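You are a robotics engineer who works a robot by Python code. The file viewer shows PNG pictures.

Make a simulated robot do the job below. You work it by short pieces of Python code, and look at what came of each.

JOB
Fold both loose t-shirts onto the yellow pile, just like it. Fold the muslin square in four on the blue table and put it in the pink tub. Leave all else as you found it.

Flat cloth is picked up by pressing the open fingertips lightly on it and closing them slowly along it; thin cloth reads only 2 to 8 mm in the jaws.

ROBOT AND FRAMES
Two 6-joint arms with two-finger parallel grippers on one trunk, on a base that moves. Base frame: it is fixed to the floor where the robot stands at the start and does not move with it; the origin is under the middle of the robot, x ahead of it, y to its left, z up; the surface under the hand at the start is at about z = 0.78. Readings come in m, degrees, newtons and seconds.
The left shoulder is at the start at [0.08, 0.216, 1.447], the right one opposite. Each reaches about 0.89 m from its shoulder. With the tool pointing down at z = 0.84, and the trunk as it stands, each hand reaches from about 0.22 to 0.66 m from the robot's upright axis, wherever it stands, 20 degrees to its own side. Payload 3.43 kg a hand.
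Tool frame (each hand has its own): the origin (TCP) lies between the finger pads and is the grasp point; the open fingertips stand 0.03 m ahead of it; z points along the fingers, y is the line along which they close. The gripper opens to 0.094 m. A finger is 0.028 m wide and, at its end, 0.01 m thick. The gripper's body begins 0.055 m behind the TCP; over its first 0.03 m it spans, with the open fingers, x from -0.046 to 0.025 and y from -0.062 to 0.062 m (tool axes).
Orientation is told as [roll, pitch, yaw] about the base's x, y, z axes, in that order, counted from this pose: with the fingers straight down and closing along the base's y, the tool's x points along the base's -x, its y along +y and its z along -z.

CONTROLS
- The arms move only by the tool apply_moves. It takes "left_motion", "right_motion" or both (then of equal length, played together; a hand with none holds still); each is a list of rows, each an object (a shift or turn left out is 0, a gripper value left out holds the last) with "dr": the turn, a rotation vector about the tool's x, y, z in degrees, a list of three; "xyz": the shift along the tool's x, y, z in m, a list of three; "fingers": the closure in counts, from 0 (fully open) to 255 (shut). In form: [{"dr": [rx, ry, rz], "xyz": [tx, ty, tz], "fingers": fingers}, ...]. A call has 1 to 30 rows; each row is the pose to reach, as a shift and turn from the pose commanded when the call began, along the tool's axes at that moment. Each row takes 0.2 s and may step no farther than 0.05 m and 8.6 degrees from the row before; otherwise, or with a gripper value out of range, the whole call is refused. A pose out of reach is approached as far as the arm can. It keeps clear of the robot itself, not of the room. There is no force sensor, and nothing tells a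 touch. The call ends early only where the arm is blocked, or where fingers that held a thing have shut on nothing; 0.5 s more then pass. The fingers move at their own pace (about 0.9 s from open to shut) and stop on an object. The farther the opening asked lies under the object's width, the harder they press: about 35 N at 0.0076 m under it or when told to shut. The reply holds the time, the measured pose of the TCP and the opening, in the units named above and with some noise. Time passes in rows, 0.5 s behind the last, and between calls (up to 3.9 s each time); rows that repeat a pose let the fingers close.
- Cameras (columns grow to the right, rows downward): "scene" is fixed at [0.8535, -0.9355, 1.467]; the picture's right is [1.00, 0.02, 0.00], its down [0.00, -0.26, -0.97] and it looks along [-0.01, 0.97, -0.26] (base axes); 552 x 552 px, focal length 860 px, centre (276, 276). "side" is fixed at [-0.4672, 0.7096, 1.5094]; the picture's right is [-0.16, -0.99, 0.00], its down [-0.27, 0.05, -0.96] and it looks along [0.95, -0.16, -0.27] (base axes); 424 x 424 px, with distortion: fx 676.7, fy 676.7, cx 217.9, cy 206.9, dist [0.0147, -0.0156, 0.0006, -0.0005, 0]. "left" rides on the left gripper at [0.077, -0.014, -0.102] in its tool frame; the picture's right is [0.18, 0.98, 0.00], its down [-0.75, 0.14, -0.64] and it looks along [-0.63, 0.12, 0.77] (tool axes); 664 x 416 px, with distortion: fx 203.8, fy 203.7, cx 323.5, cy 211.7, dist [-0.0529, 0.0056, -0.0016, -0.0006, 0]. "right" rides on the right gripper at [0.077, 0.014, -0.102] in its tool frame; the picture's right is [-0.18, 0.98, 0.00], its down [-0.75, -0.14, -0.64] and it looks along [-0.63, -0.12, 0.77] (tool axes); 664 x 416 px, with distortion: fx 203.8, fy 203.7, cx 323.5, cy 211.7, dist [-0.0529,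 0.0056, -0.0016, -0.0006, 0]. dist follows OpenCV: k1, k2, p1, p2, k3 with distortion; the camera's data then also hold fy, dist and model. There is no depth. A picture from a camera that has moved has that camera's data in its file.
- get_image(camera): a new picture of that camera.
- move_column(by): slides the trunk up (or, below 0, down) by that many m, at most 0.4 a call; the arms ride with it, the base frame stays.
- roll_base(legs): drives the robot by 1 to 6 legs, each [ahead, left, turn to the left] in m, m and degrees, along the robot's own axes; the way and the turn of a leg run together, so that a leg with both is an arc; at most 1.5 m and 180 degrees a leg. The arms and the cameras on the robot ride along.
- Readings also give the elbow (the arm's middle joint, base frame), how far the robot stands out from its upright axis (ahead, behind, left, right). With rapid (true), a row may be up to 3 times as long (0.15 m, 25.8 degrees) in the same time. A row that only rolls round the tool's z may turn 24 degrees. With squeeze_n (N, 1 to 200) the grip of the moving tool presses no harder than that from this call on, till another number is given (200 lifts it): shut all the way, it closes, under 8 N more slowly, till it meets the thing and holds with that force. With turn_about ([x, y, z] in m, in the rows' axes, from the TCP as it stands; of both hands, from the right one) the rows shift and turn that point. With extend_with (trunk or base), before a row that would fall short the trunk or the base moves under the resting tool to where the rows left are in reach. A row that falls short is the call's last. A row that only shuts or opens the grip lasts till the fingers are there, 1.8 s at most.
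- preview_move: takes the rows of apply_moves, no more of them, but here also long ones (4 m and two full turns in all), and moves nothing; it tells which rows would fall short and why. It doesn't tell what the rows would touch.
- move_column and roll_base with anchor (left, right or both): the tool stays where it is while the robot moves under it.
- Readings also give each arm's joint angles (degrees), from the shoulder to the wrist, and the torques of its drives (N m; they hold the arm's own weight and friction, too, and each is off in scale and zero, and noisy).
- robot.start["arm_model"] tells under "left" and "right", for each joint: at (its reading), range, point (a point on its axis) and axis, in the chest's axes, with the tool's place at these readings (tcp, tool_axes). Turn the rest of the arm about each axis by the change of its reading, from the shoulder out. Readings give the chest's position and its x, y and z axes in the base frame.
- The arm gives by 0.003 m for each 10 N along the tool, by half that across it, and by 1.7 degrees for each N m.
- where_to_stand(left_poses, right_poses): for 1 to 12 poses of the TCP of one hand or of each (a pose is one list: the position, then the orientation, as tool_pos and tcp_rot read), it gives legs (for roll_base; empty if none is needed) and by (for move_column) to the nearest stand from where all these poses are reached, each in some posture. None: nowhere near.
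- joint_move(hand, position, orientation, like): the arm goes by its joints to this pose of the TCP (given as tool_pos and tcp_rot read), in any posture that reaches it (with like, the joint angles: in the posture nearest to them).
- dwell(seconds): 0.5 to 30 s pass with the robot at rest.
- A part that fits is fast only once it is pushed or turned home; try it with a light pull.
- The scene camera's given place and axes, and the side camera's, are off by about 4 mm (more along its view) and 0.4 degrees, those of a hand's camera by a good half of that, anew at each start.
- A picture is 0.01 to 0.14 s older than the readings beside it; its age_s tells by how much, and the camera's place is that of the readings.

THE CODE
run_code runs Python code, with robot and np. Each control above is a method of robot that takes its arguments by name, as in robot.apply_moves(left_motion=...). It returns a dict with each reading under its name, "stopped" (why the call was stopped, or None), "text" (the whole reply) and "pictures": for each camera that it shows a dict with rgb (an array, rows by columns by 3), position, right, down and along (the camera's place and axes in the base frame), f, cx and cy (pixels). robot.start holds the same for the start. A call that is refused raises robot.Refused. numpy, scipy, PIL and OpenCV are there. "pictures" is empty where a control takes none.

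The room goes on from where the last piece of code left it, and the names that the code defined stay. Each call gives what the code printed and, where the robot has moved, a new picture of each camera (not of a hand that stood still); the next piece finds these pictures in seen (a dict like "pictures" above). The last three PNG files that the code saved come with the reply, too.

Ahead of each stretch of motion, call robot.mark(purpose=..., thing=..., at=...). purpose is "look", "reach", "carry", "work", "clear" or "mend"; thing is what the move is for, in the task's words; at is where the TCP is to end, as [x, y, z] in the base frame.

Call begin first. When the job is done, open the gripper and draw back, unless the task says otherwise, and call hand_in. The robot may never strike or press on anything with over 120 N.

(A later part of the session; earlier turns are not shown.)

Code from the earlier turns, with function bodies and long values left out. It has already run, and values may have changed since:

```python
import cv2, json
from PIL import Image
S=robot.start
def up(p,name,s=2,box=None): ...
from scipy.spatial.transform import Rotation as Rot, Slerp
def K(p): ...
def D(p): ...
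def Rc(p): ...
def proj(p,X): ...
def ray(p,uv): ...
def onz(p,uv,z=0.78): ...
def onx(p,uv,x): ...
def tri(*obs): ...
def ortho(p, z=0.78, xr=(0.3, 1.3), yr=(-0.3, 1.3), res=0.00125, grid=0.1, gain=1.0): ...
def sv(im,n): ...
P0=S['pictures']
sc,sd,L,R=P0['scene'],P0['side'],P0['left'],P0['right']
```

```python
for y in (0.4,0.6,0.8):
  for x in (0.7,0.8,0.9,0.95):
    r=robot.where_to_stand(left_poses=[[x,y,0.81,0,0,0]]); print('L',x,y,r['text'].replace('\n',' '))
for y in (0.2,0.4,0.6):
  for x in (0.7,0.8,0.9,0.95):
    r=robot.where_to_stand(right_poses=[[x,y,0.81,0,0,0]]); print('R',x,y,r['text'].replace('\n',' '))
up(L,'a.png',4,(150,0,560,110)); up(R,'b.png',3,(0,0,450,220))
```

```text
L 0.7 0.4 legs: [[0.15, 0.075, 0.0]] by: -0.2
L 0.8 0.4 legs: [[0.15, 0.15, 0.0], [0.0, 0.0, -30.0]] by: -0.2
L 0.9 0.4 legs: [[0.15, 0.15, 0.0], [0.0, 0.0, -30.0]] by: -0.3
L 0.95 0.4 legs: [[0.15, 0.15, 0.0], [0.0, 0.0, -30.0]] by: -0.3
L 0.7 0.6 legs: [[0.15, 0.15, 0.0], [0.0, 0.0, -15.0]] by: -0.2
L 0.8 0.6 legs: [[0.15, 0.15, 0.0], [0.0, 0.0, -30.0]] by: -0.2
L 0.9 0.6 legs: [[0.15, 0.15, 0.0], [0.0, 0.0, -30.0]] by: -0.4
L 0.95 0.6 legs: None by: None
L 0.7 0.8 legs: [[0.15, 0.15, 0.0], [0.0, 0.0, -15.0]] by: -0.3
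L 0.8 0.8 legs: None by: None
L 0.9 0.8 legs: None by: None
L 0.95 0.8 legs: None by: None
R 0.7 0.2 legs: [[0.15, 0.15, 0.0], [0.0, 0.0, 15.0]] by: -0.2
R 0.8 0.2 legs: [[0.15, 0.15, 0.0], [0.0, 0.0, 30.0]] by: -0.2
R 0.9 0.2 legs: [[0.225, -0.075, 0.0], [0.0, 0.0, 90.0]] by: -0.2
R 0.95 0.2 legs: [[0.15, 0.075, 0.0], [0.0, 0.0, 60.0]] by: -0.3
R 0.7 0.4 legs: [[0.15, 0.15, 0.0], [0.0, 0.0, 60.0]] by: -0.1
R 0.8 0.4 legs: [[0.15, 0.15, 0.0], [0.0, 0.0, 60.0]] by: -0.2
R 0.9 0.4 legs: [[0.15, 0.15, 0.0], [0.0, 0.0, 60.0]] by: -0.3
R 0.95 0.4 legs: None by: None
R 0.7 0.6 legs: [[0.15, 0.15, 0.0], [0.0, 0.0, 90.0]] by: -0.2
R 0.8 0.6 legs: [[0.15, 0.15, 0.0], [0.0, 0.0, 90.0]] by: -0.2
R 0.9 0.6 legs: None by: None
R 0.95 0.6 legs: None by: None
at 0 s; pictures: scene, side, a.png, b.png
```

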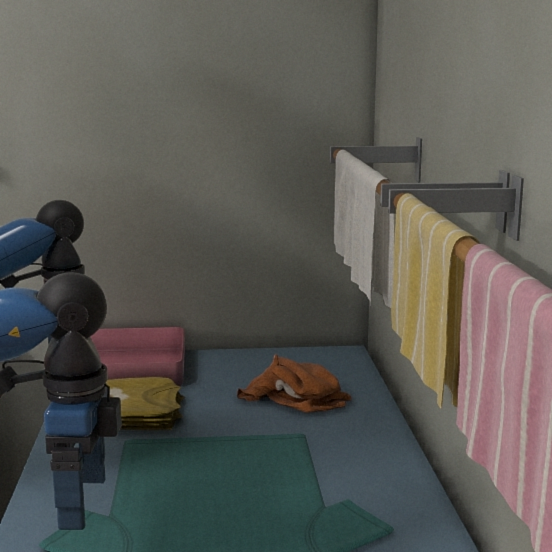

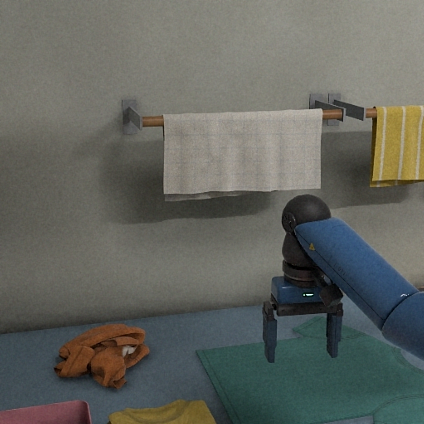

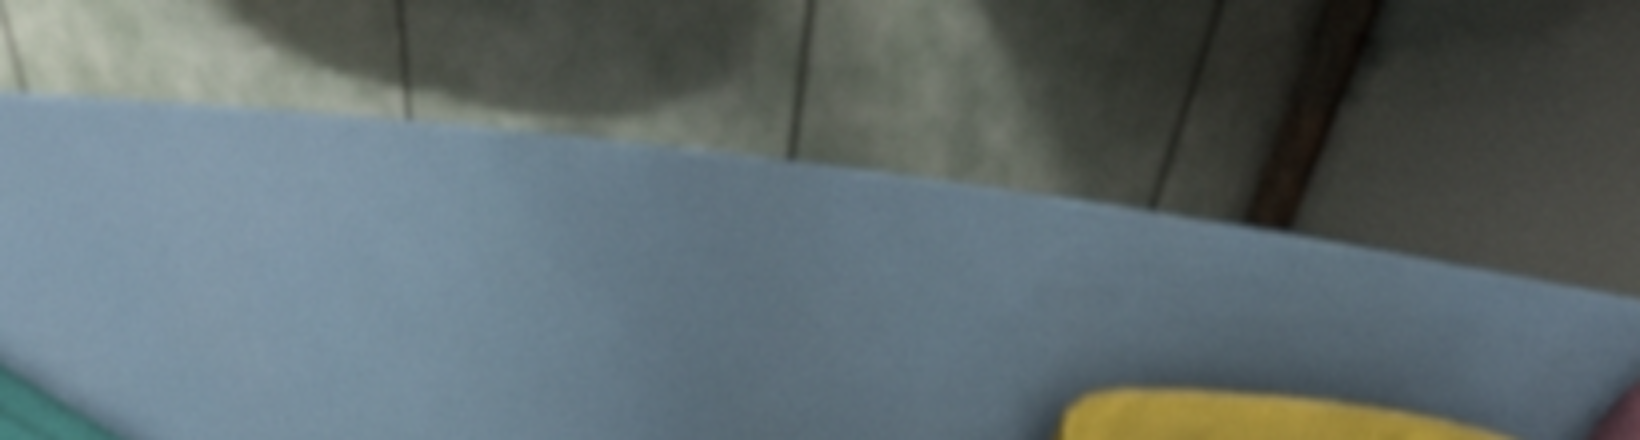

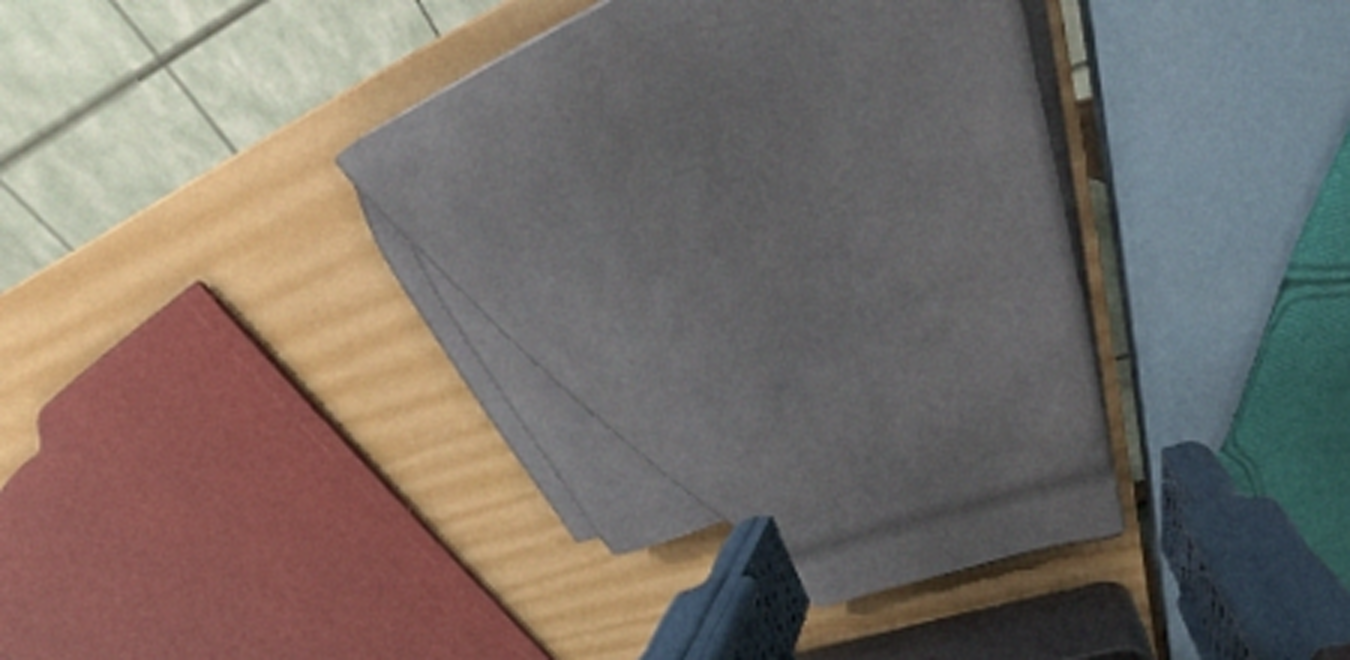

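```python
def ask(x,y,h=0):
    c,s=np.cos(np.radians(h)),np.sin(np.radians(h))
    def T(a,b): return [x+a*c-b*s,y+a*s+b*c,0.95,0,0,h]
    r=robot.where_to_stand(left_poses=[T(0.69,0.216),T(0.1,0.80)],right_poses=[T(0.69,-0.216),T(0.1,-0.80)])
    return r['text'].replace('\n',' ')
for x in (-0.3,-0.15,0,0.075,0.15):
    for y in (0.15,0.3,0.45,0.6):
        print(x,y,ask(x,y))
print(onz(L,[[205,0],[300,28],[345,5],[395,0],[490,0],[467,55]],0))
```

```text
-0.3 0.15 legs: [[-0.225, 0.15, 0.0]] by: -0.1
-0.3 0.3 legs: None by: None
-0.3 0.45 legs: None by: None
-0.3 0.6 legs: None by: None
-0.15 0.15 legs: [[-0.075, 0.15, 0.0]] by: -0.1
-0.15 0.3 legs: None by: None
-0.15 0.45 legs: None by: None
-0.15 0.6 legs: None by: None
0 0.15 legs: [[0.075, 0.15, 0.0]] by: -0.1
0 0.3 legs: None by: None
0 0.45 legs: None by: None
0 0.6 legs: None by: None
0.075 0.15 legs: [[0.15, 0.15, 0.0]] by: -0.1
0.075 0.3 legs: None by: None
0.075 0.45 legs: None by: None
0.075 0.6 legs: None by: None
0.15 0.15 legs: [[0.15, 0.15, 0.0]] by: -0.1
0.15 0.3 legs: None by: None
0.15 0.45 legs: None by: None
0.15 0.6 legs: None by: None
[[ 0.3419 -0.0888  0.    ]
 [ 0.3668  0.2892  0.    ]
 [ 0.2631  0.4539  0.    ]
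 [ 0.2096  0.6416  0.    ]
 [ 0.1253  1.0123  0.    ]
 [ 0.3088  1.025   0.    ]]
at 0 s; pictures: scene, side
```

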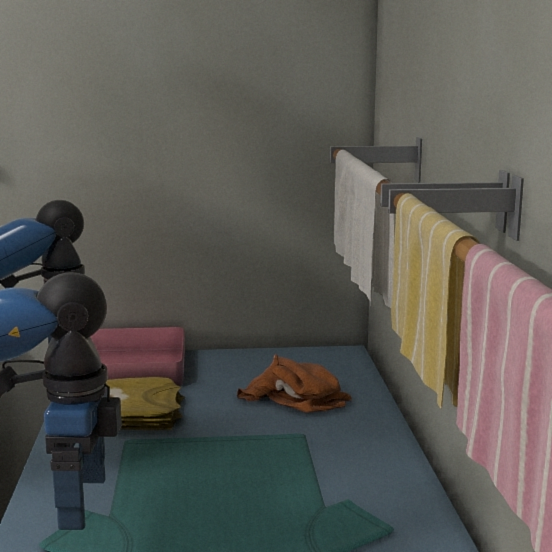

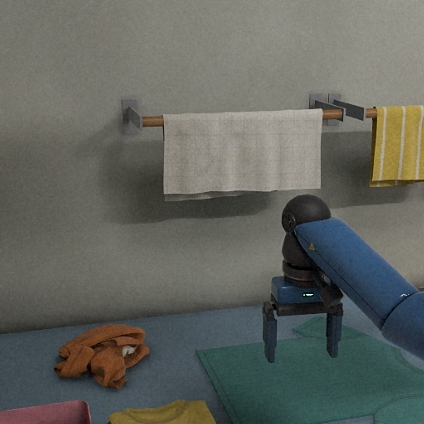

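```python
R0=np.diag([-1.,1,-1])
def RPY(r,p,y): return Rot.from_euler('xyz',[r,p,y],degrees=True).as_matrix()@R0
def toRPY(M): return Rot.from_matrix(M@R0.T).as_euler('xyz',degrees=True).round(1)
AM=S['arm_model']
def fk(h,q):
    m=AM[h]; T=np.eye(4); pts=[]
    for i in range(7):
        a=np.array(m['axis'][i],float); p=np.array(m['point'][i]); pts.append((T@np.r_[p,1])[:3])
        if np.linalg.norm(a)<.5: continue
        Rm=Rot.from_rotvec(a/np.linalg.norm(a)*np.radians(q[i]-m['at'][i])).as_matrix()
        Ti=np.eye(4);Ti[:3,:3]=Rm;Ti[:3,3]=p-Rm@p;T=T@Ti
    return (T@np.r_[m['tcp'],1])[:3],T[:3,:3]@np.array(m['tool_axes']).T,pts
from scipy.optimize import least_squares
def ik(h,pos,M,stand,q0=None):
    # stand = x,y,heading,chest z
    Rb=Rot.from_euler('z',stand[2],degrees=True).as_matrix(); o=np.array([stand[0],stand[1],stand[3]])
    p=Rb.T@(np.array(pos)-o); Mm=Rb.T@M; rg=np.array(AM[h]['range']); idx=[0,1,3,4,5,6]
    def full(v): q=np.zeros(7);q[idx]=v;return q
    def res(v):
        a,b,_=fk(h,full(v)); return np.r_[(a-p)*5,Rot.from_matrix(b@Mm.T).as_rotvec()]
    v0=np.array(q0 if q0 is not None else [0,30,0,70,0,-100,0],float)[idx]
    v0=np.clip(v0,rg[idx,0]+1.1,rg[idx,1]-1.1)
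    s=least_squares(res,v0,bounds=(rg[idx,0]+1,rg[idx,1]-1),max_nfev=60)
    q=full(s.x); e=res(s.x); pts=fk(h,q)[2]
    return q,np.linalg.norm(e[:3])/5,np.degrees(np.linalg.norm(e[3:])),Rb@pts[3]+o
last=S; CMD={}; FING={'left':0,'right':0}
def meas(h,r=None):
    r=r or last; return np.array(r[h+'_tool_pos']),RPY(*r[h+'_tcp_rot'])
def sync(hs=('left','right')):
    for h in hs: CMD[h]=meas(h)
def stand(): 
    a=last['robot x, y, heading']; return [a[0],a[1],a[2],last['chest position'][2]]
sync()
def show(r=None):
    r=r or last
    print('t',r['clock'],'stopped',r['stopped'],'stand',np.round(stand(),3))
    for h in('left','right'):
        print(h,r[h+'_tool_pos'],r[h+'_tcp_rot'],'w',r[h+'_gripper_width'],'cmd',CMD[h][0].round(4),'q',r[h+'_joint angles'],'tq',r[h+'_joint torques'])
from scipy.interpolate import PchipInterpolator
def path(h,wps,ns,start=None,ease=True):
    """wps: (pos,M or None,fingers or None); ns: rows per leg. Smooth path through them."""
    p0,M0=start[:2] if start else CMD[h]; f0=start[2] if start else FING[h]
    Ps=[np.array(p0,float)];Ms=[M0];Fs=[f0]
    for w in wps:
        Ps.append(np.array(w[0],float) if w[0] is not None else Ps[-1]); Ms.append(w[1] if len(w)>1 and w[1] is not None else Ms[-1]); Fs.append(w[2] if len(w)>2 and w[2] is not None else Fs[-1])
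    t=np.r_[0,np.cumsum(ns)]; tt=np.arange(1,t[-1]+1)
    Pp=PchipInterpolator(t,np.array(Ps))(tt) if len(t)>2 else np.array([np.interp(tt,t,np.array(Ps)[:,k]) for k in range(3)]).T
    Mm=Slerp(t,Rot.from_matrix(np.array(Ms)))(tt).as_matrix(); Ff=np.interp(tt,t,Fs)
    return [(Pp[i],Mm[i],int(round(Ff[i]))) for i in range(len(tt))]
def rows(h,seq):
    p0,M0=CMD[h]; return [dict(xyz=(M0.T@(p-p0)).round(5).tolist(),dr=np.degrees(Rot.from_matrix(M0.T@M).as_rotvec()).round(3).tolist(),fingers=int(f)) for p,M,f in seq]
def check(h,seq,st=None,verbose=True,start=None,q0=None):
    st=st or stand(); q=q0 if q0 is not None else last[h+'_joint angles']; pp,MM=start[:2] if start else CMD[h]; bad=[];ms=0;ma=0;el=9;Q=[]
    for i,(p,M,f) in enumerate(seq):
        ms=max(ms,np.linalg.norm(p-pp)); ma=max(ma,np.degrees(Rot.from_matrix(M@MM.T).magnitude())); pp,MM=p,M
        q,ep,ea,e=ik(h,p,M,st,q); el=min(el,e[2]); Q.append(q)
        if ep>0.001 or ea>0.5: bad.append((i,round(ep,3),round(ea,1)))
    Q=np.array(Q)
    if verbose: print(h,'n',len(seq),'step %.3f %.1f'%(ms,ma),'elbow z %.2f'%el,'qmin',Q.min(0).round(0),'qmax',Q.max(0).round(0),'BAD' if bad else 'ok',bad[:8])
    return not bad and ms<=0.05 and ma<=8.6
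PIC={}
def go(left=None,right=None,**kw):
    global last
    n=len(left or right)
    for a in range(0,n,30):
        args={}
        if left: args['left_motion']=rows('left',left[a:a+30])
        if right: args['right_motion']=rows('right',right[a:a+30])
        last=robot.apply_moves(**args,**kw); PIC.update(last.get('pictures') or {})
        for h,s in(('left',left),('right',right)):
            if s: e=s[a:a+30][-1]; CMD[h]=(np.array(e[0]),e[1]); FING[h]=e[2]
        if last['stopped']:
            print('STOPPED',last['text']); sync([h for h,s in(('left',left),('right',right)) if s]); break
    show(); return last
def pv(left=None,right=None):
    args={}
    if left: args['left_motion']=rows('left',left[:30])
    if right: args['right_motion']=rows('right',right[:30])
    print(robot.preview_move(**args)['text'])
def pic(c):
    PIC[c]=robot.get_image(camera=c)['pictures'][c]; return PIC[c]
sl=path('left',[([0.40,0.29,0.965],RPY(0,0,-90),110)],[11]); sr=path('right',[([0.38,-0.08,0.965],RPY(0,0,90),110)],[11])
check('left',sl);check('right',sr);pv(sl,sr)
```

```text
left n 11 step 0.014 8.2 elbow z 1.08 qmin [  13.   -2.    0.   97.   -0. -114. -103.] qmax [  24.   16.    0.  115.    0. -112.  -33.] ok []
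right n 11 step 0.022 8.2 elbow z 1.08 qmin [ -24.   -2.    0.   71.   -0. -113.  -65.] qmax [ -17.   33.    0.  115.    0. -104.    8.] ok []
every row is in reach
at 0 s; pictures: scene, side
```

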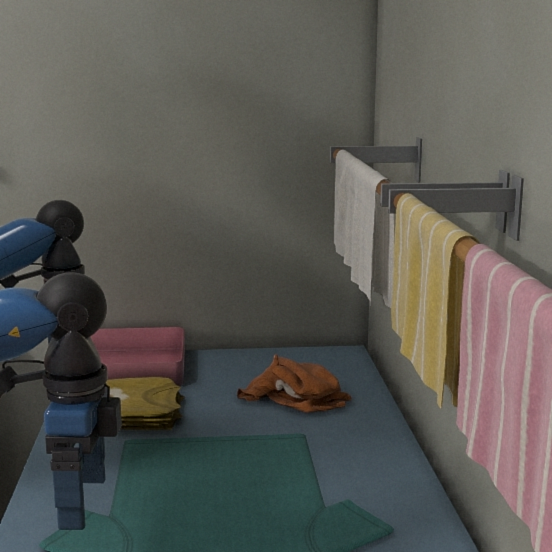

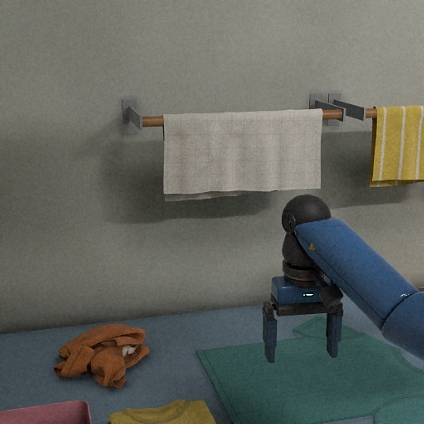

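```python
robot.mark(purpose='reach',thing='green t-shirt',at=[0.40,0.29,0.965])
go(sl,sr)
up(pic('left'),'a.png',2);up(pic('right'),'b.png',2)
```

```text
t 2.9 stopped None stand [-1.000e-03 -2.000e-03  1.000e-01  1.447e+00]
left [0.3999, 0.2898, 0.9648] [0.0, 0.1, -90.2] w 0.053 cmd [0.4   0.29  0.965] q [13.0, -2.6, 0.0, 115.1, -0.1, -112.4, -103.3] tq [0.86, 7.64, -0.03, 5.5, 0.11, -0.16, 0.05]
right [0.38, -0.0797, 0.9644] [0.1, -0.2, 90.0] w 0.053 cmd [ 0.38  -0.08   0.965] q [-24.2, -2.5, 0.0, 114.9, 0.3, -112.3, -65.7] tq [-0.17, 4.41, 0.09, 3.53, 0.1, 0.27, 0.08]
at 3 s; pictures: scene, right, left, side, a.png, b.png
```

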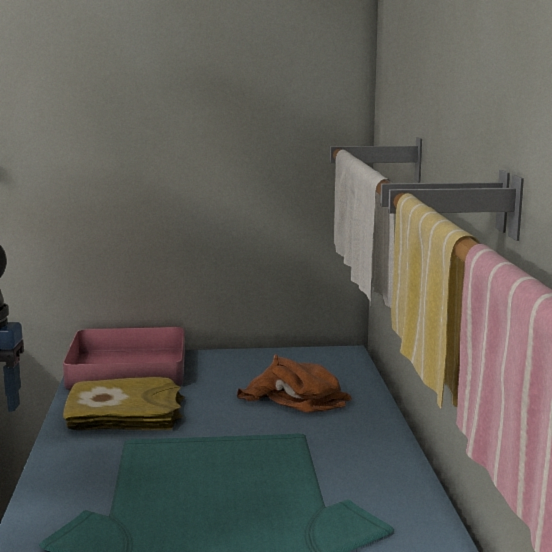

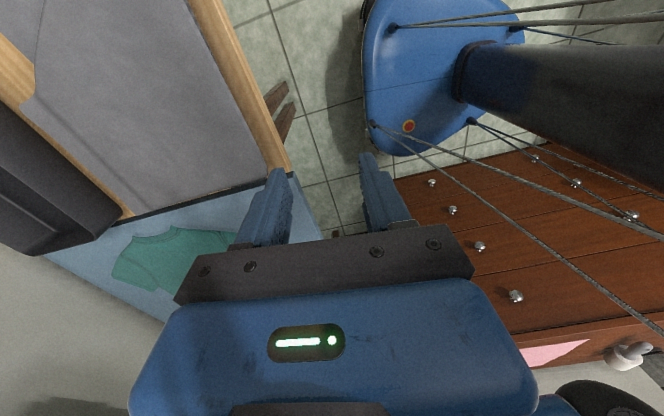

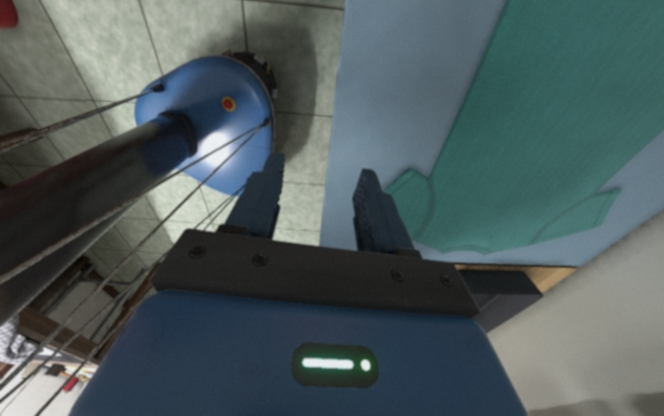

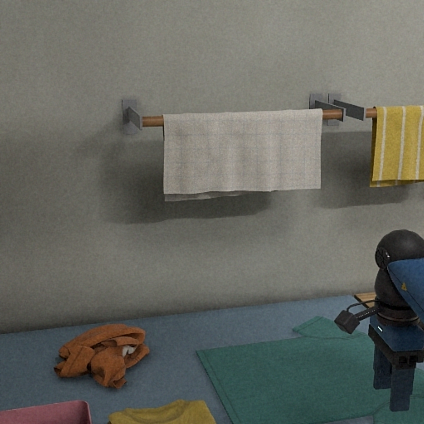

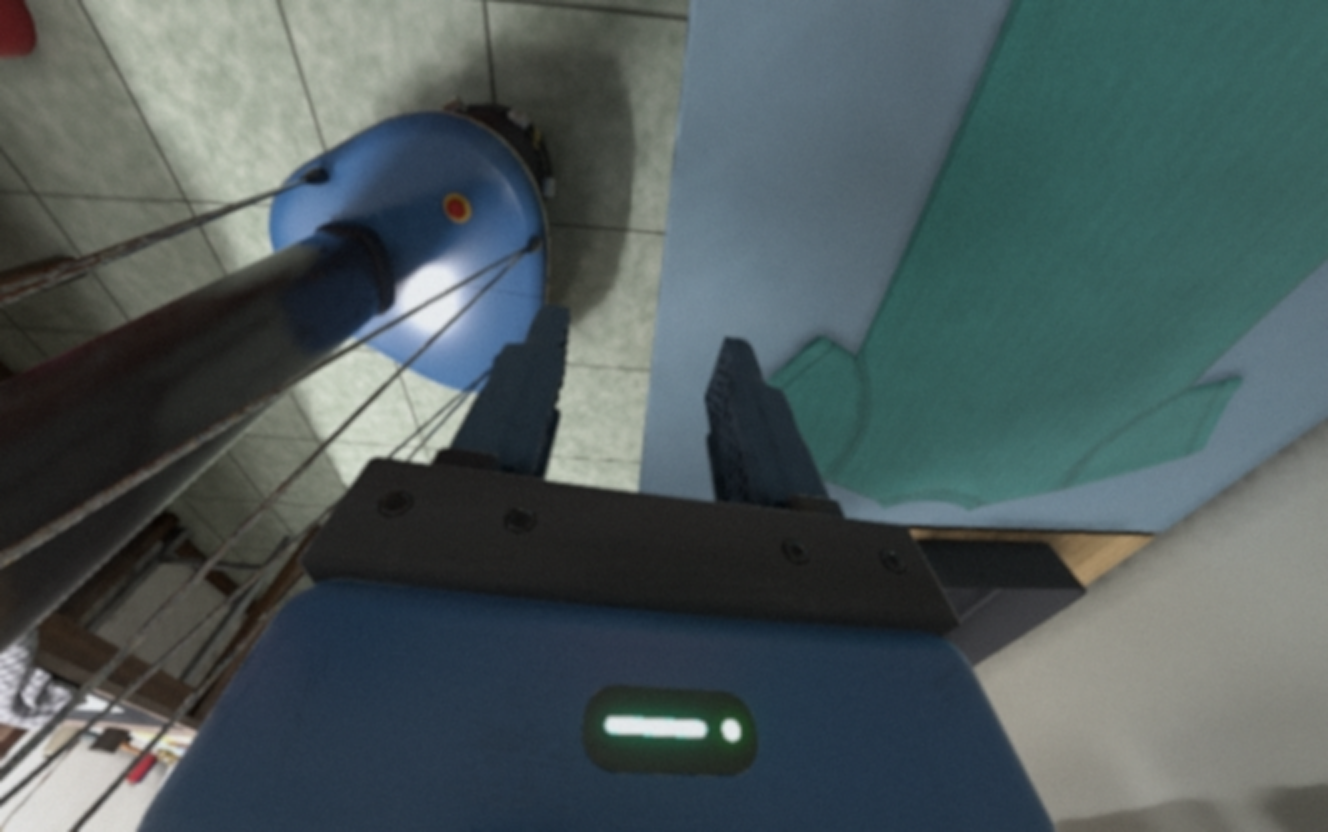

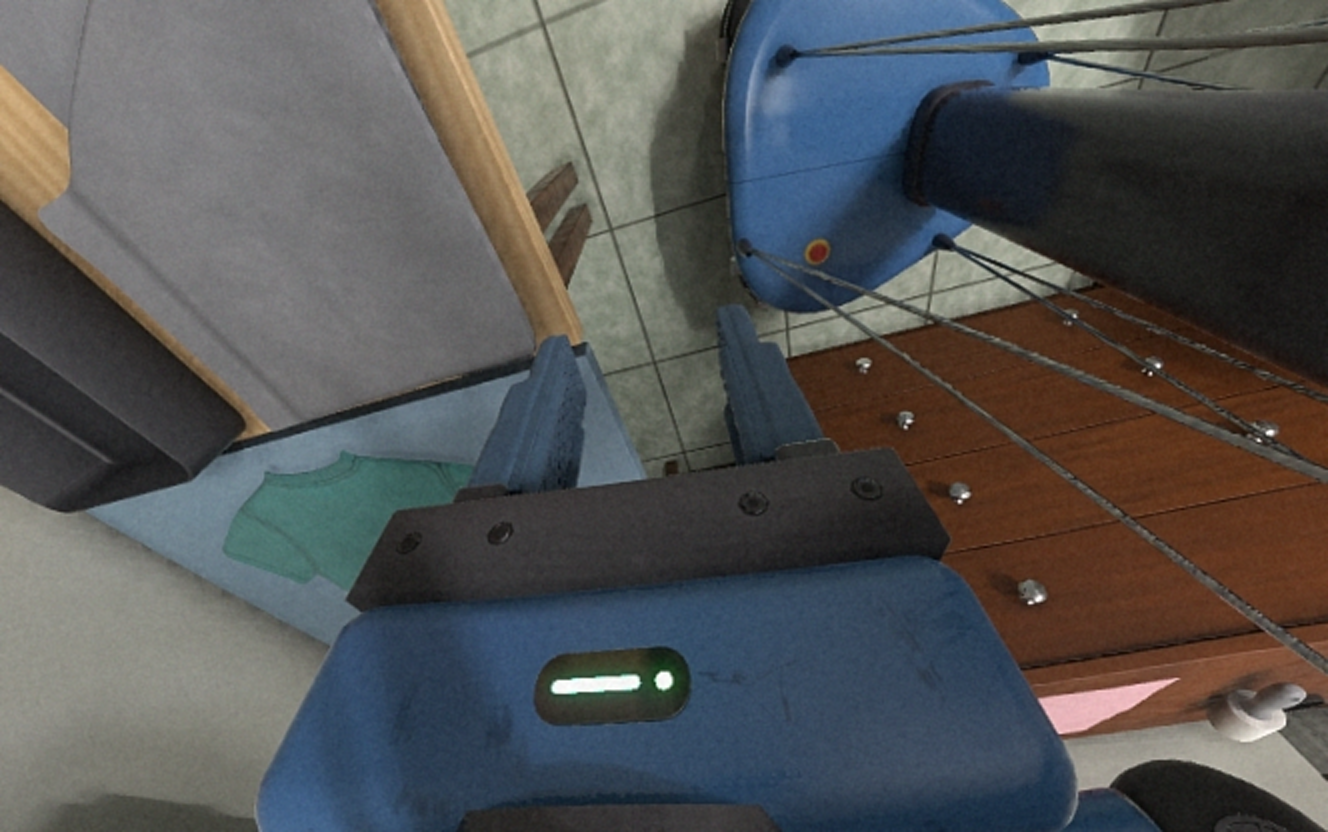

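```python
L1,R1=PIC['left'],PIC['right']; sc1=pic('scene'); sd1=pic('side')
print('chest foot',onz(R1,[[395,179],[480,160],[548,142]],0))
print('legs',onz(R1,[[285,82],[295,103],[335,233]],0))
print('estop',tri((L1,[228.5,104]),(R1,[408.5,126])))
print('front-left anchor',tri((L1,[266,121.5]),(R1,[372,124])))
print('rear-left anchor',tri((L1,[158,88]),(R1,[471,121])))
sv(ortho(R1,z=0,xr=(-0.8,0.8),yr=(-0.5,1.2),res=0.002),'a.png')
sv(np.hstack([ortho(L1,z=0.16,xr=(-0.5,0.5),yr=(-0.5,0.5),res=0.0016),ortho(R1,z=0.16,xr=(-0.5,0.5),yr=(-0.5,0.5),res=0.0016)]),'b.png')
sv(np.hstack([ortho(L1,xr=(0.35,1.15),yr=(-0.05,0.6),res=0.001),ortho(R1,xr=(0.35,1.15),yr=(-0.05,0.6),res=0.001)]),'c.png')
```

```text
chest foot [[ 0.0522  0.5554  0.    ]
 [-0.4409  0.5141  0.    ]
 [-0.8116  0.4639  0.    ]]
legs [[ 0.5568 -0.0555  0.    ]
 [ 0.5358  0.038   0.    ]
 [ 0.481   0.9526  0.    ]]
estop (array([0.0808, 0.1471, 0.2641]), [0.0043, 0.0043])
front-left anchor (array([0.2207, 0.1112, 0.2759]), [0.0061, 0.0061])
rear-left anchor (array([-0.1571,  0.1649,  0.273 ]), [0.0053, 0.0053])
at 3 s; pictures: a.png, b.png, c.png
```

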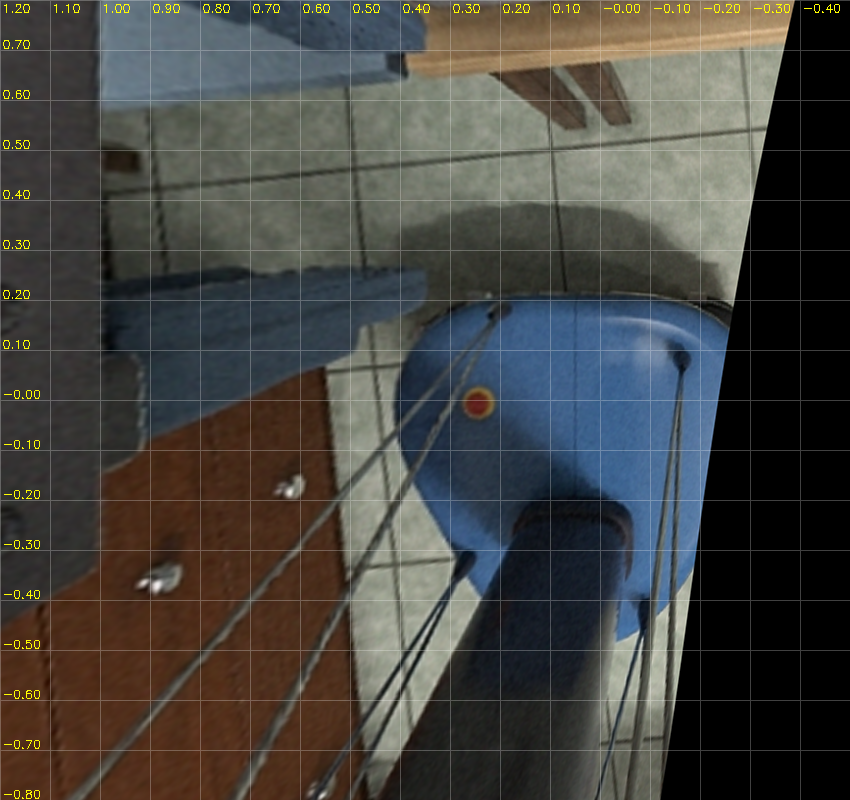

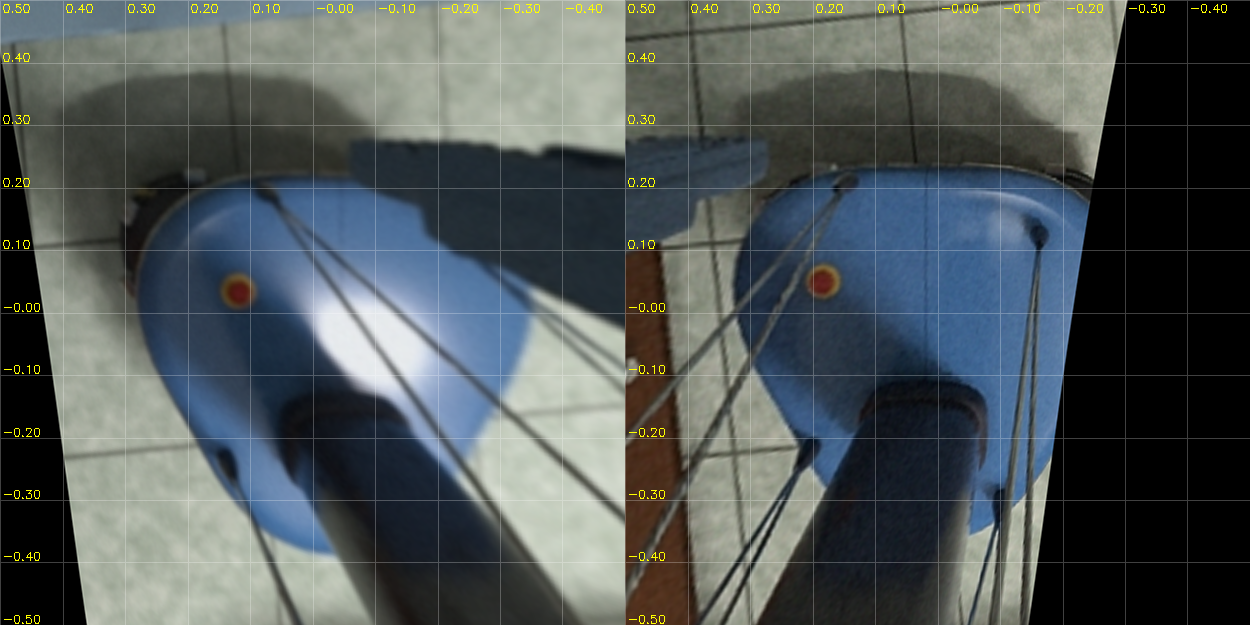

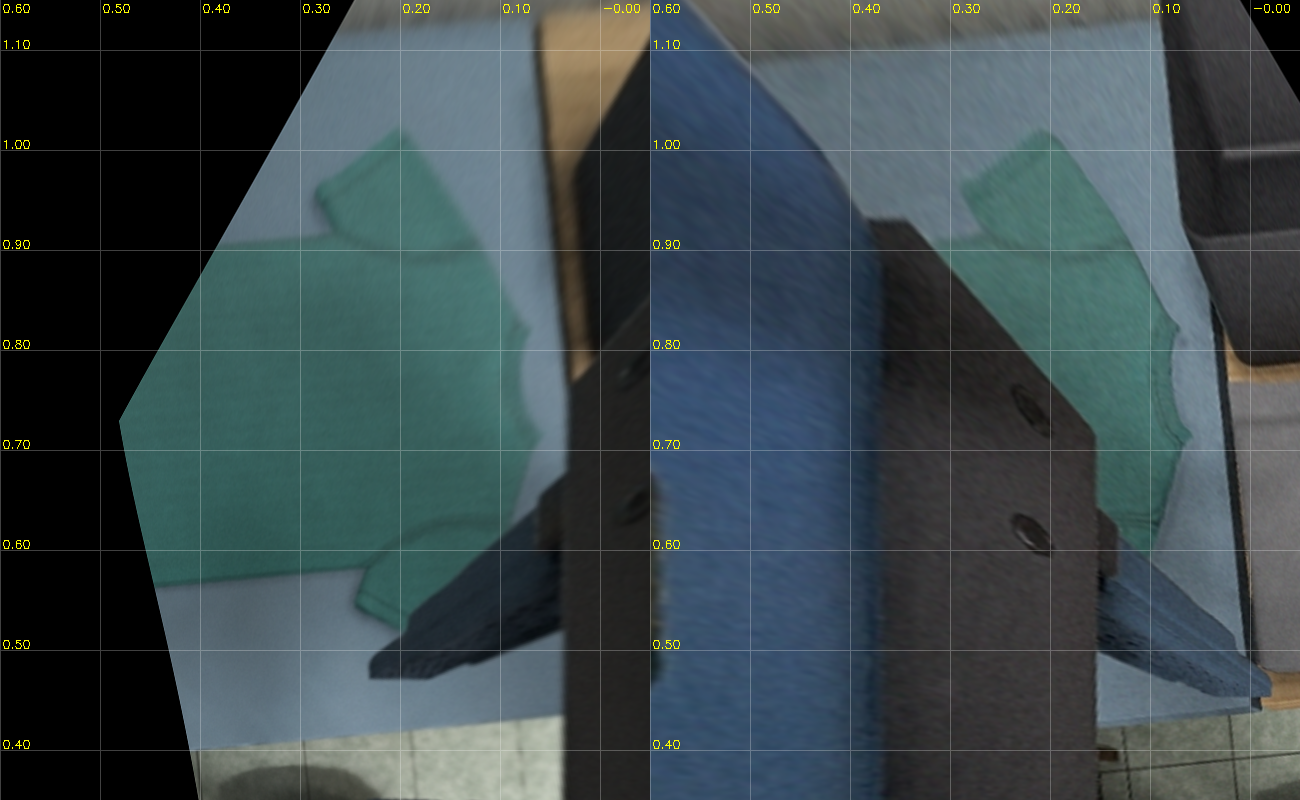

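```python
def plane(p,a,b):
    d=ray(p,[a,b]); n=np.cross(d[0],d[1]); n/=np.linalg.norm(n); return n,n@p['position']
for la,ra in (([[250,131],[10,270]],[[390,131],[650,237]]),([[250,140],[50,395]],[[390,135],[650,324]]),([[250,131],[10,270]],[[390,135],[650,324]]),([[250,140],[50,395]],[[390,131],[650,237]])):
    n1,c1=plane(L1,*la); n2,c2=plane(R1,*ra)
    print([np.linalg.solve(np.array([n1,n2,[0,0,1]]),[c1,c2,z]).round(3) for z in (0.28,0.75,1.0,1.4)])
print(onz(P0['left'],[[400,2],[440,2],[485,2]],0))
# green shirt landmarks
print('hem near',onz(P0['left'],[365,165]),'near sleeve tip',onz(P0['left'],[140.5,86.5]),'near sleeve low',onz(P0['left'],[213,131]),'armpit',onz(P0['left'],[209,152]),'near neck',onz(P0['left'],[133,198]),'shoulder',onz(P0['left'],[131,161]))
print('R', onz(P0['right'],[[407,150],[427,94],[490,233],[613,195]]))
print('L1', onz(L1,[[411,168],[429,178],[440,253],[490,253],[603,225],[622,188],[598,192]]))
print('R1', onz(R1,[[172,225],[133,236],[111,275],[152,292]]))
print('scene', onz(sc1,[[43,546],[86,511],[110,515],[125,441],[305,434.5],[325,506],[348,500],[394,530]]))
sv(ortho(sc1,z=0.816,xr=(0.33,0.73),yr=(0.48,0.98),res=0.0005,grid=0.05,gain=1.6),'a.png')
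```

```text
[array([0.221, 0.113, 0.28 ]), array([0.066, 0.086, 0.75 ]), array([-0.016,  0.072,  1.   ]), array([-0.148,  0.049,  1.4  ])]
[array([0.216, 0.115, 0.28 ]), array([0.171, 0.069, 0.75 ]), array([0.148, 0.044, 1.   ]), array([0.11 , 0.005, 1.4  ])]
[array([0.219, 0.112, 0.28 ]), array([0.113, 0.119, 0.75 ]), array([0.057, 0.123, 1.   ]), array([-0.033,  0.13 ,  1.4  ])]
[array([0.217, 0.116, 0.28 ]), array([0.15, 0.04, 0.75]), array([ 0.114, -0.001,  1.   ]), array([ 0.057, -0.066,  1.4  ])]
[[0.211  0.6631 0.    ]
 [0.1766 0.8184 0.    ]
 [0.1352 0.9961 0.    ]]
hem near [[0.5591 0.496  0.78  ]] near sleeve tip [[0.4978 0.1486 0.78  ]] near sleeve low [[0.5459 0.244  0.78  ]] armpit [[0.5833 0.2322 0.78  ]] near neck [[0.7122 0.0582 0.78  ]] shoulder [[0.6244 0.0884 0.78  ]]
R [[0.7057 0.067  0.78  ]
 [0.6248 0.0905 0.78  ]
 [0.9495 0.2799 0.78  ]
 [0.8829 0.5226 0.78  ]]
L1 [[0.5475 0.2452 0.78  ]
 [0.585  0.234  0.78  ]
 [0.7096 0.06   0.78  ]
 [0.8304 0.0787 0.78  ]
 [1.0297 0.2024 0.78  ]
 [0.9623 0.2861 0.78  ]
 [0.9219 0.2695 0.78  ]]
R1 [[0.7125 0.0591 0.78  ]
 [0.8224 0.0727 0.78  ]
 [1.0142 0.1957 0.78  ]
 [0.9618 0.2925 0.78  ]]
scene [[0.5037 0.1499 0.78  ]
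 [0.5431 0.2468 0.78  ]
 [0.5823 0.2357 0.78  ]
 [0.5578 0.4914 0.78  ]
 [0.8844 0.5236 0.78  ]
 [0.9111 0.2675 0.78  ]
 [0.9481 0.2864 0.78  ]
 [1.0103 0.2    0.78  ]]
at 3 s; pictures: a.png
```

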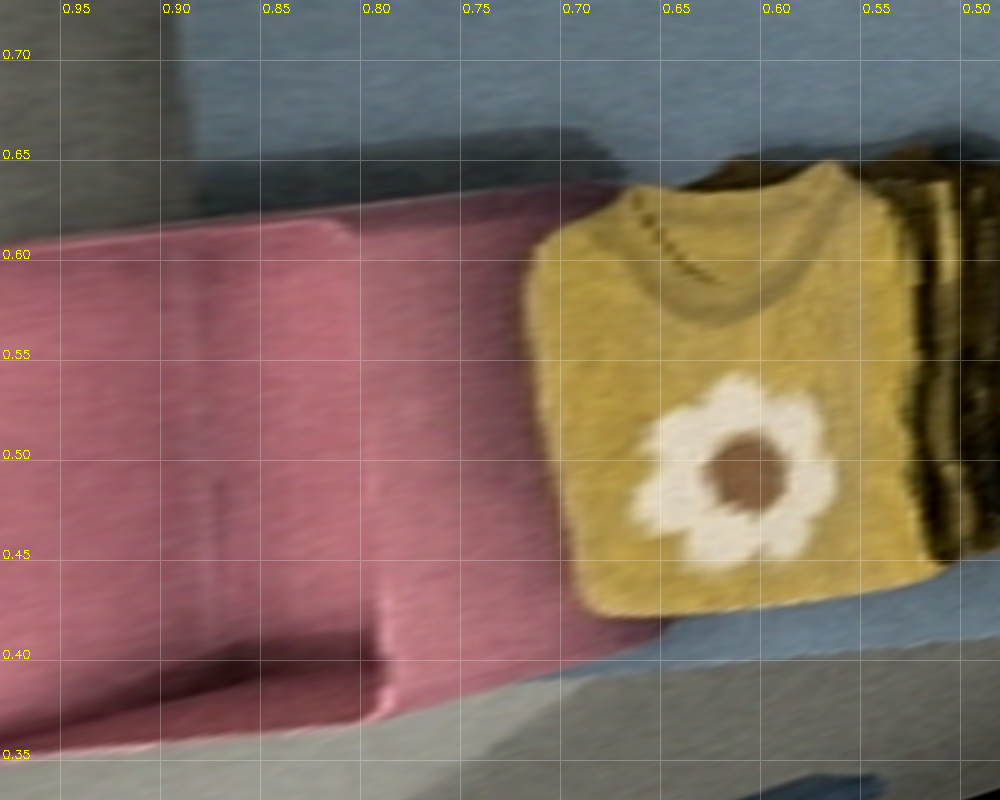

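```python
def roll_to(x,y,h,**kw):
    global last
    s=stand(); dh=h-s[2]; th=np.radians(s[2]+dh/2); d=np.array([x-s[0],y-s[1]])
    k=1 if abs(dh)<1e-3 else np.radians(dh/2)/np.sin(np.radians(dh/2))
    leg=[float(k*(d[0]*np.cos(th)+d[1]*np.sin(th))),float(k*(-d[0]*np.sin(th)+d[1]*np.cos(th))),float(dh)]
    last=robot.roll_base(legs=[leg],**kw); PIC.update(last.get('pictures') or {}); sync(); show(); return last
def column(z,**kw):
    global last
    last=robot.move_column(by=float(z-stand()[3]),**kw); sync(); show(); return last
robot.mark(purpose='reach',thing='green t-shirt',at=[0.57,0.58,0.965])
roll_to(0.20,0.25,5.7)
L2,R2=pic('left'),pic('right')
sv(np.hstack([ortho(L2,xr=(0.35,1.15),yr=(0.0,0.65),res=0.001),ortho(R2,xr=(0.35,1.15),yr=(0.0,0.65),res=0.001)]),'c.png')
```

```text
t 9.4 stopped stopped in leg 1: the robot was blocked (the scanner: something stands in the base's way); the commanded pose is now the measured one stand [0.178 0.229 5.3   1.447]
left [0.5544, 0.5495, 0.965] [0.0, 0.0, -85.0] w 0.053 cmd [0.5544 0.5495 0.965 ] q [13.0, -2.6, 0.0, 115.1, 0.0, -112.4, -103.2] tq [0.45, 7.37, -0.03, 5.73, 0.0, -0.11, -0.02]
right [0.5675, 0.1795, 0.9649] [-0.1, 0.0, 95.1] w 0.053 cmd [0.5675 0.1795 0.9649] q [-24.4, -2.5, 0.0, 115.0, 0.0, -112.3, -65.5] tq [-1.32, 3.95, 0.43, 3.89, -0.06, 0.34, 0.06]
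at 9 s; pictures: scene, right, left, side, c.png
```

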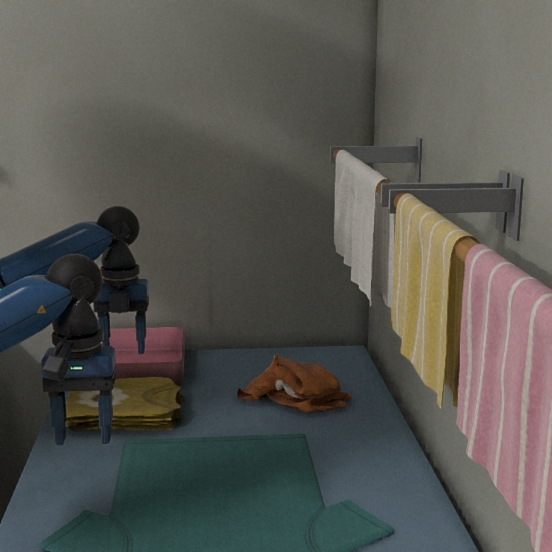

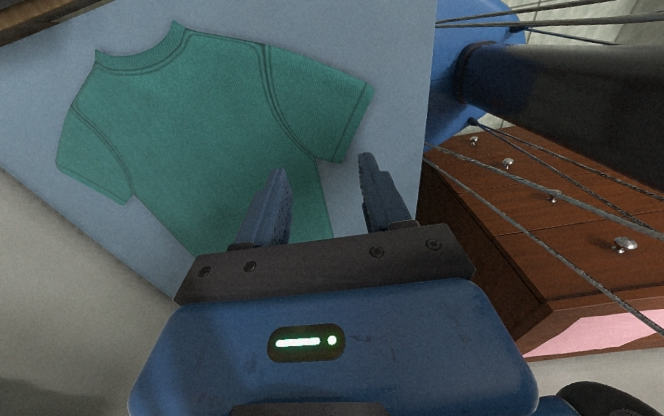

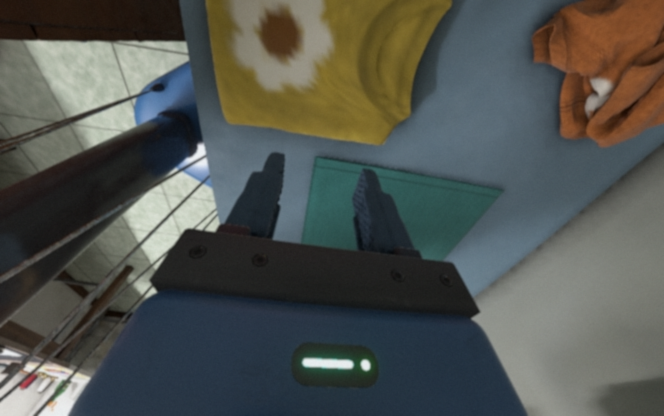

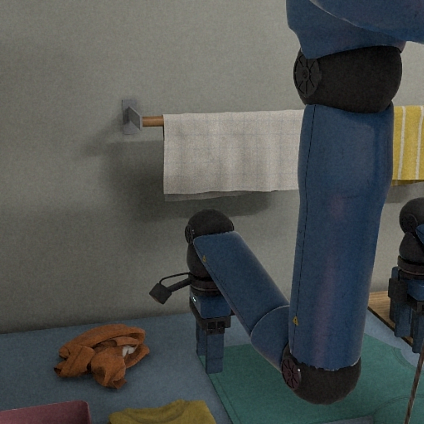

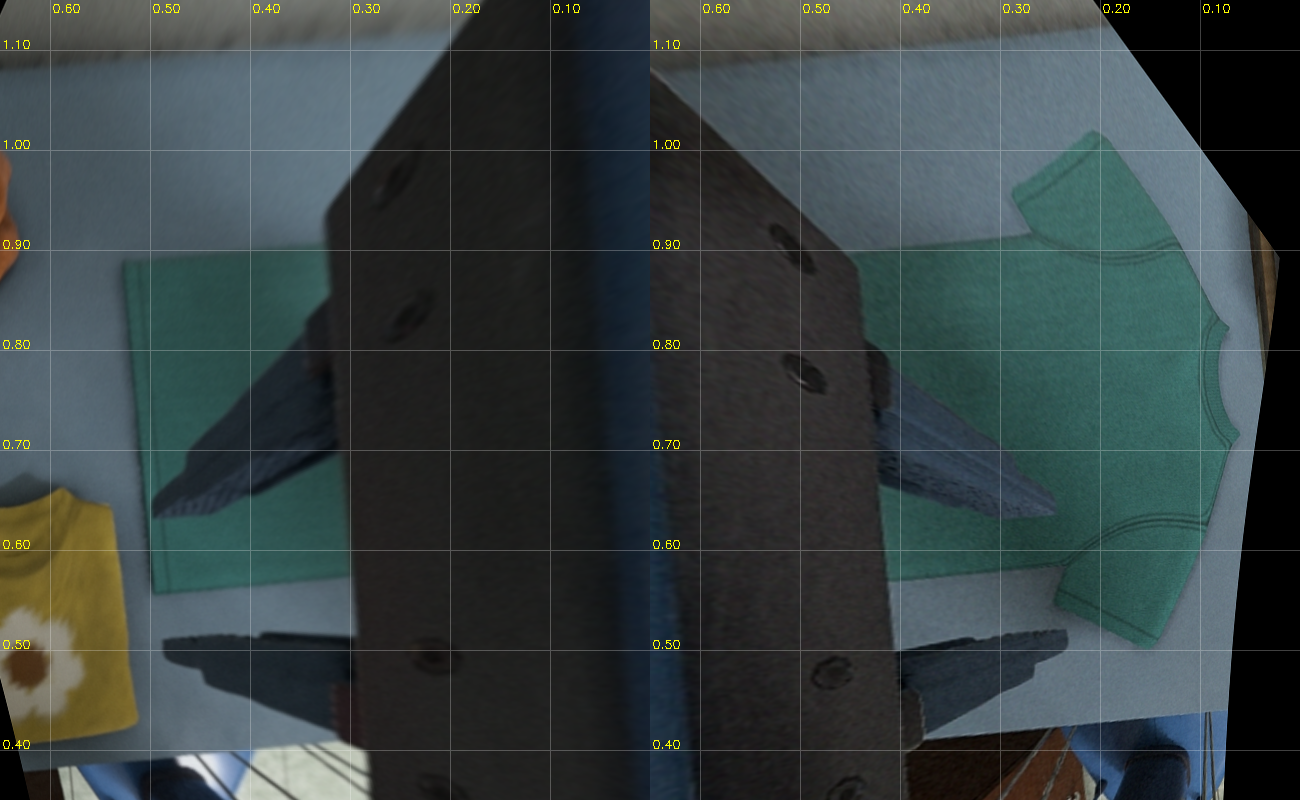

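```python
def ony(p,uv,y):
    d=ray(p,uv); t=(y-p['position'][1])/d[:,1]; return (p['position']+d*t[:,None]).round(4)
print('edge',ony(R2,[[549,303],[425,163],[553,316]],0.56))
print('knobs',tri((R1,[515.5,296]),(R2,[624,244])),tri((R1,[480,246]),(R2,[553,196])))
print('L2 foot',onz(L2,[[0,38],[180,40]],0))
print('green',onz(R2,[[374,87],[345,162],[317,158],[268,44],[174,20],[96,50]]), onz(L2,[[316,156],[503,190]]))
up(R2,'a.png',3,(330,0,664,416))
```

```text
edge [[0.1144 0.56   0.8825]
 [0.1424 0.56   0.2291]
 [0.1274 0.56   0.9095]]
knobs (array([-0.0861,  0.4882,  0.7991]), [0.0002, 0.0002]) (array([-0.0954,  0.4997,  0.5995]), [0.0007, 0.0007])
L2 foot [[-0.8227  0.324   0.    ]
 [-0.0492  0.5001  0.    ]]
green [[0.5012 0.148  0.78  ]
 [0.5401 0.2457 0.78  ]
 [0.582  0.2351 0.78  ]
 [0.6201 0.0936 0.78  ]
 [0.7152 0.0606 0.78  ]
 [0.8222 0.072  0.78  ]] [[0.5573 0.497  0.78  ]
 [0.8875 0.5274 0.78  ]]
at 9 s; pictures: a.png
```

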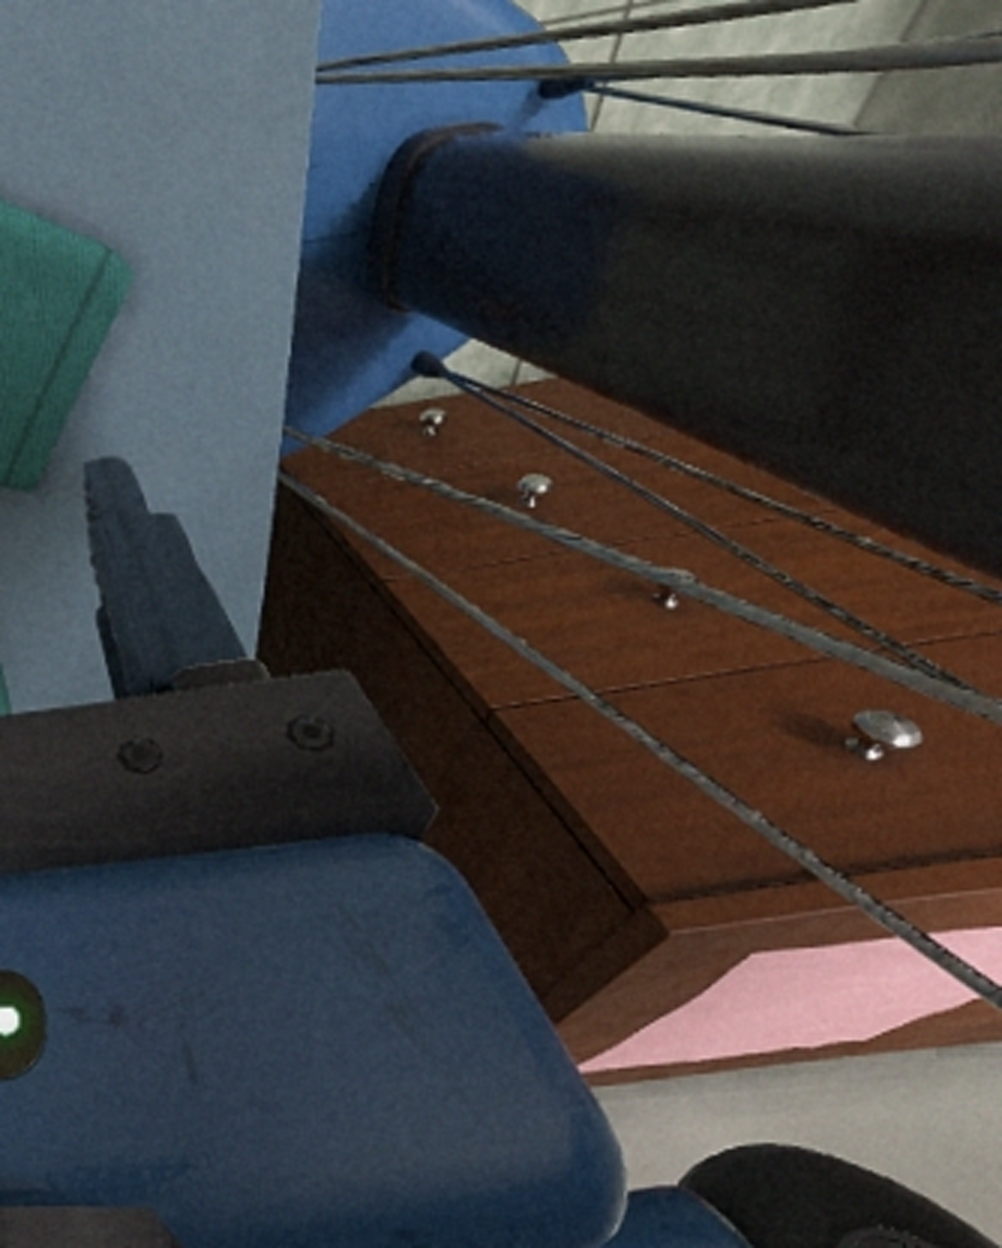

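```python
class Fr:
    def __init__(s,x,y,deg): s.o=np.array([x,y]); s.deg=deg; t=np.radians(deg); s.a=np.array([np.cos(t),np.sin(t)]); s.b=np.array([-np.sin(t),np.cos(t)])
    def __call__(s,a,b,z): return np.r_[s.o+a*s.a+b*s.b,z]
    def inv(s,P): d=np.atleast_2d(P)[:,:2]-s.o; return np.c_[d@s.a,d@s.b].round(4)
G=Fr(0.768,0.066,5.6)
print(G.inv([[0.5012,0.148],[0.5401,0.2457],[0.582,0.2351],[0.6201,0.0936],[0.5573,0.497],[0.8875,0.5274],[1.012,0.2]]))
def cnt(w): return int(round(255*(1-w/0.094)))
def TM(yaw,tilt=0,toward=0):
    """tool with given yaw, then leaned so that the wrist lies toward the heading `toward` by tilt degrees"""
    t=np.radians(toward); return Rot.from_rotvec(np.radians(tilt)*np.array([-np.sin(t),np.cos(t),0])).as_matrix()@RPY(0,0,yaw)
def tip(P,M): return np.array(P)-0.03*M[:,2]
ML,MR=TM(-84.4),TM(95.6); w=0.038
gl,gr=(-0.139,0.429),(-0.216,0.123)
sl=path('left',[(G(*gl,0.87),ML,cnt(w)),(G(*gl,0.822),),(G(*gl,0.814),)],[5,3,2]); sr=path('right',[(G(*gr,0.87),MR,cnt(w)),(G(*gr,0.822),),(G(*gr,0.814),)],[5,3,2])
if check('left',sl)&check('right',sr):
    robot.mark(purpose='reach',thing='green t-shirt, near hem corner and sleeve',at=G(*gl,0.811).tolist())
    go(sl,sr)
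up(pic('scene'),'a.png',5,(20,400,220,552))
```

```text
[[-0.2575  0.1076]
 [-0.2093  0.2011]
 [-0.1686  0.1864]
 [-0.1445  0.0419]
 [-0.1676  0.4495]
 [ 0.164   0.4475]
 [ 0.2559  0.1096]]
left n 10 step 0.032 0.1 elbow z 1.08 qmin [  -1.   -2.    0.   84.    0. -109.  -98.] qmax [  8.   0.   0. 111.   0. -85. -89.] ok []
right n 10 step 0.022 0.1 elbow z 1.08 qmin [ -24.   -9.    0.   93.   -0. -109.  -67.] qmax [-23.  -4.   0. 113.   0. -85. -67.] ok []
t 11.7 stopped None stand [0.178 0.229 5.3   1.447]
left [0.5883, 0.4793, 0.814] [-0.2, -0.2, -84.6] w 0.0376 cmd [0.5878 0.4794 0.814 ] q [0.3, -0.3, 0.0, 85.2, 0.2, -85.1, -90.0] tq [0.52, 7.48, -0.08, 5.89, -0.03, -0.04, -0.03]
right [0.5409, 0.1673, 0.8141] [0.0, 0.1, 95.6] w 0.038 cmd [0.541  0.1673 0.814 ] q [-24.9, -7.9, 0.0, 93.1, -0.1, -85.3, -65.5] tq [-1.44, 2.76, -0.32, 4.07, 0.08, 0.37, 0.04]
at 12 s; pictures: scene, right, left, side, a.png
```

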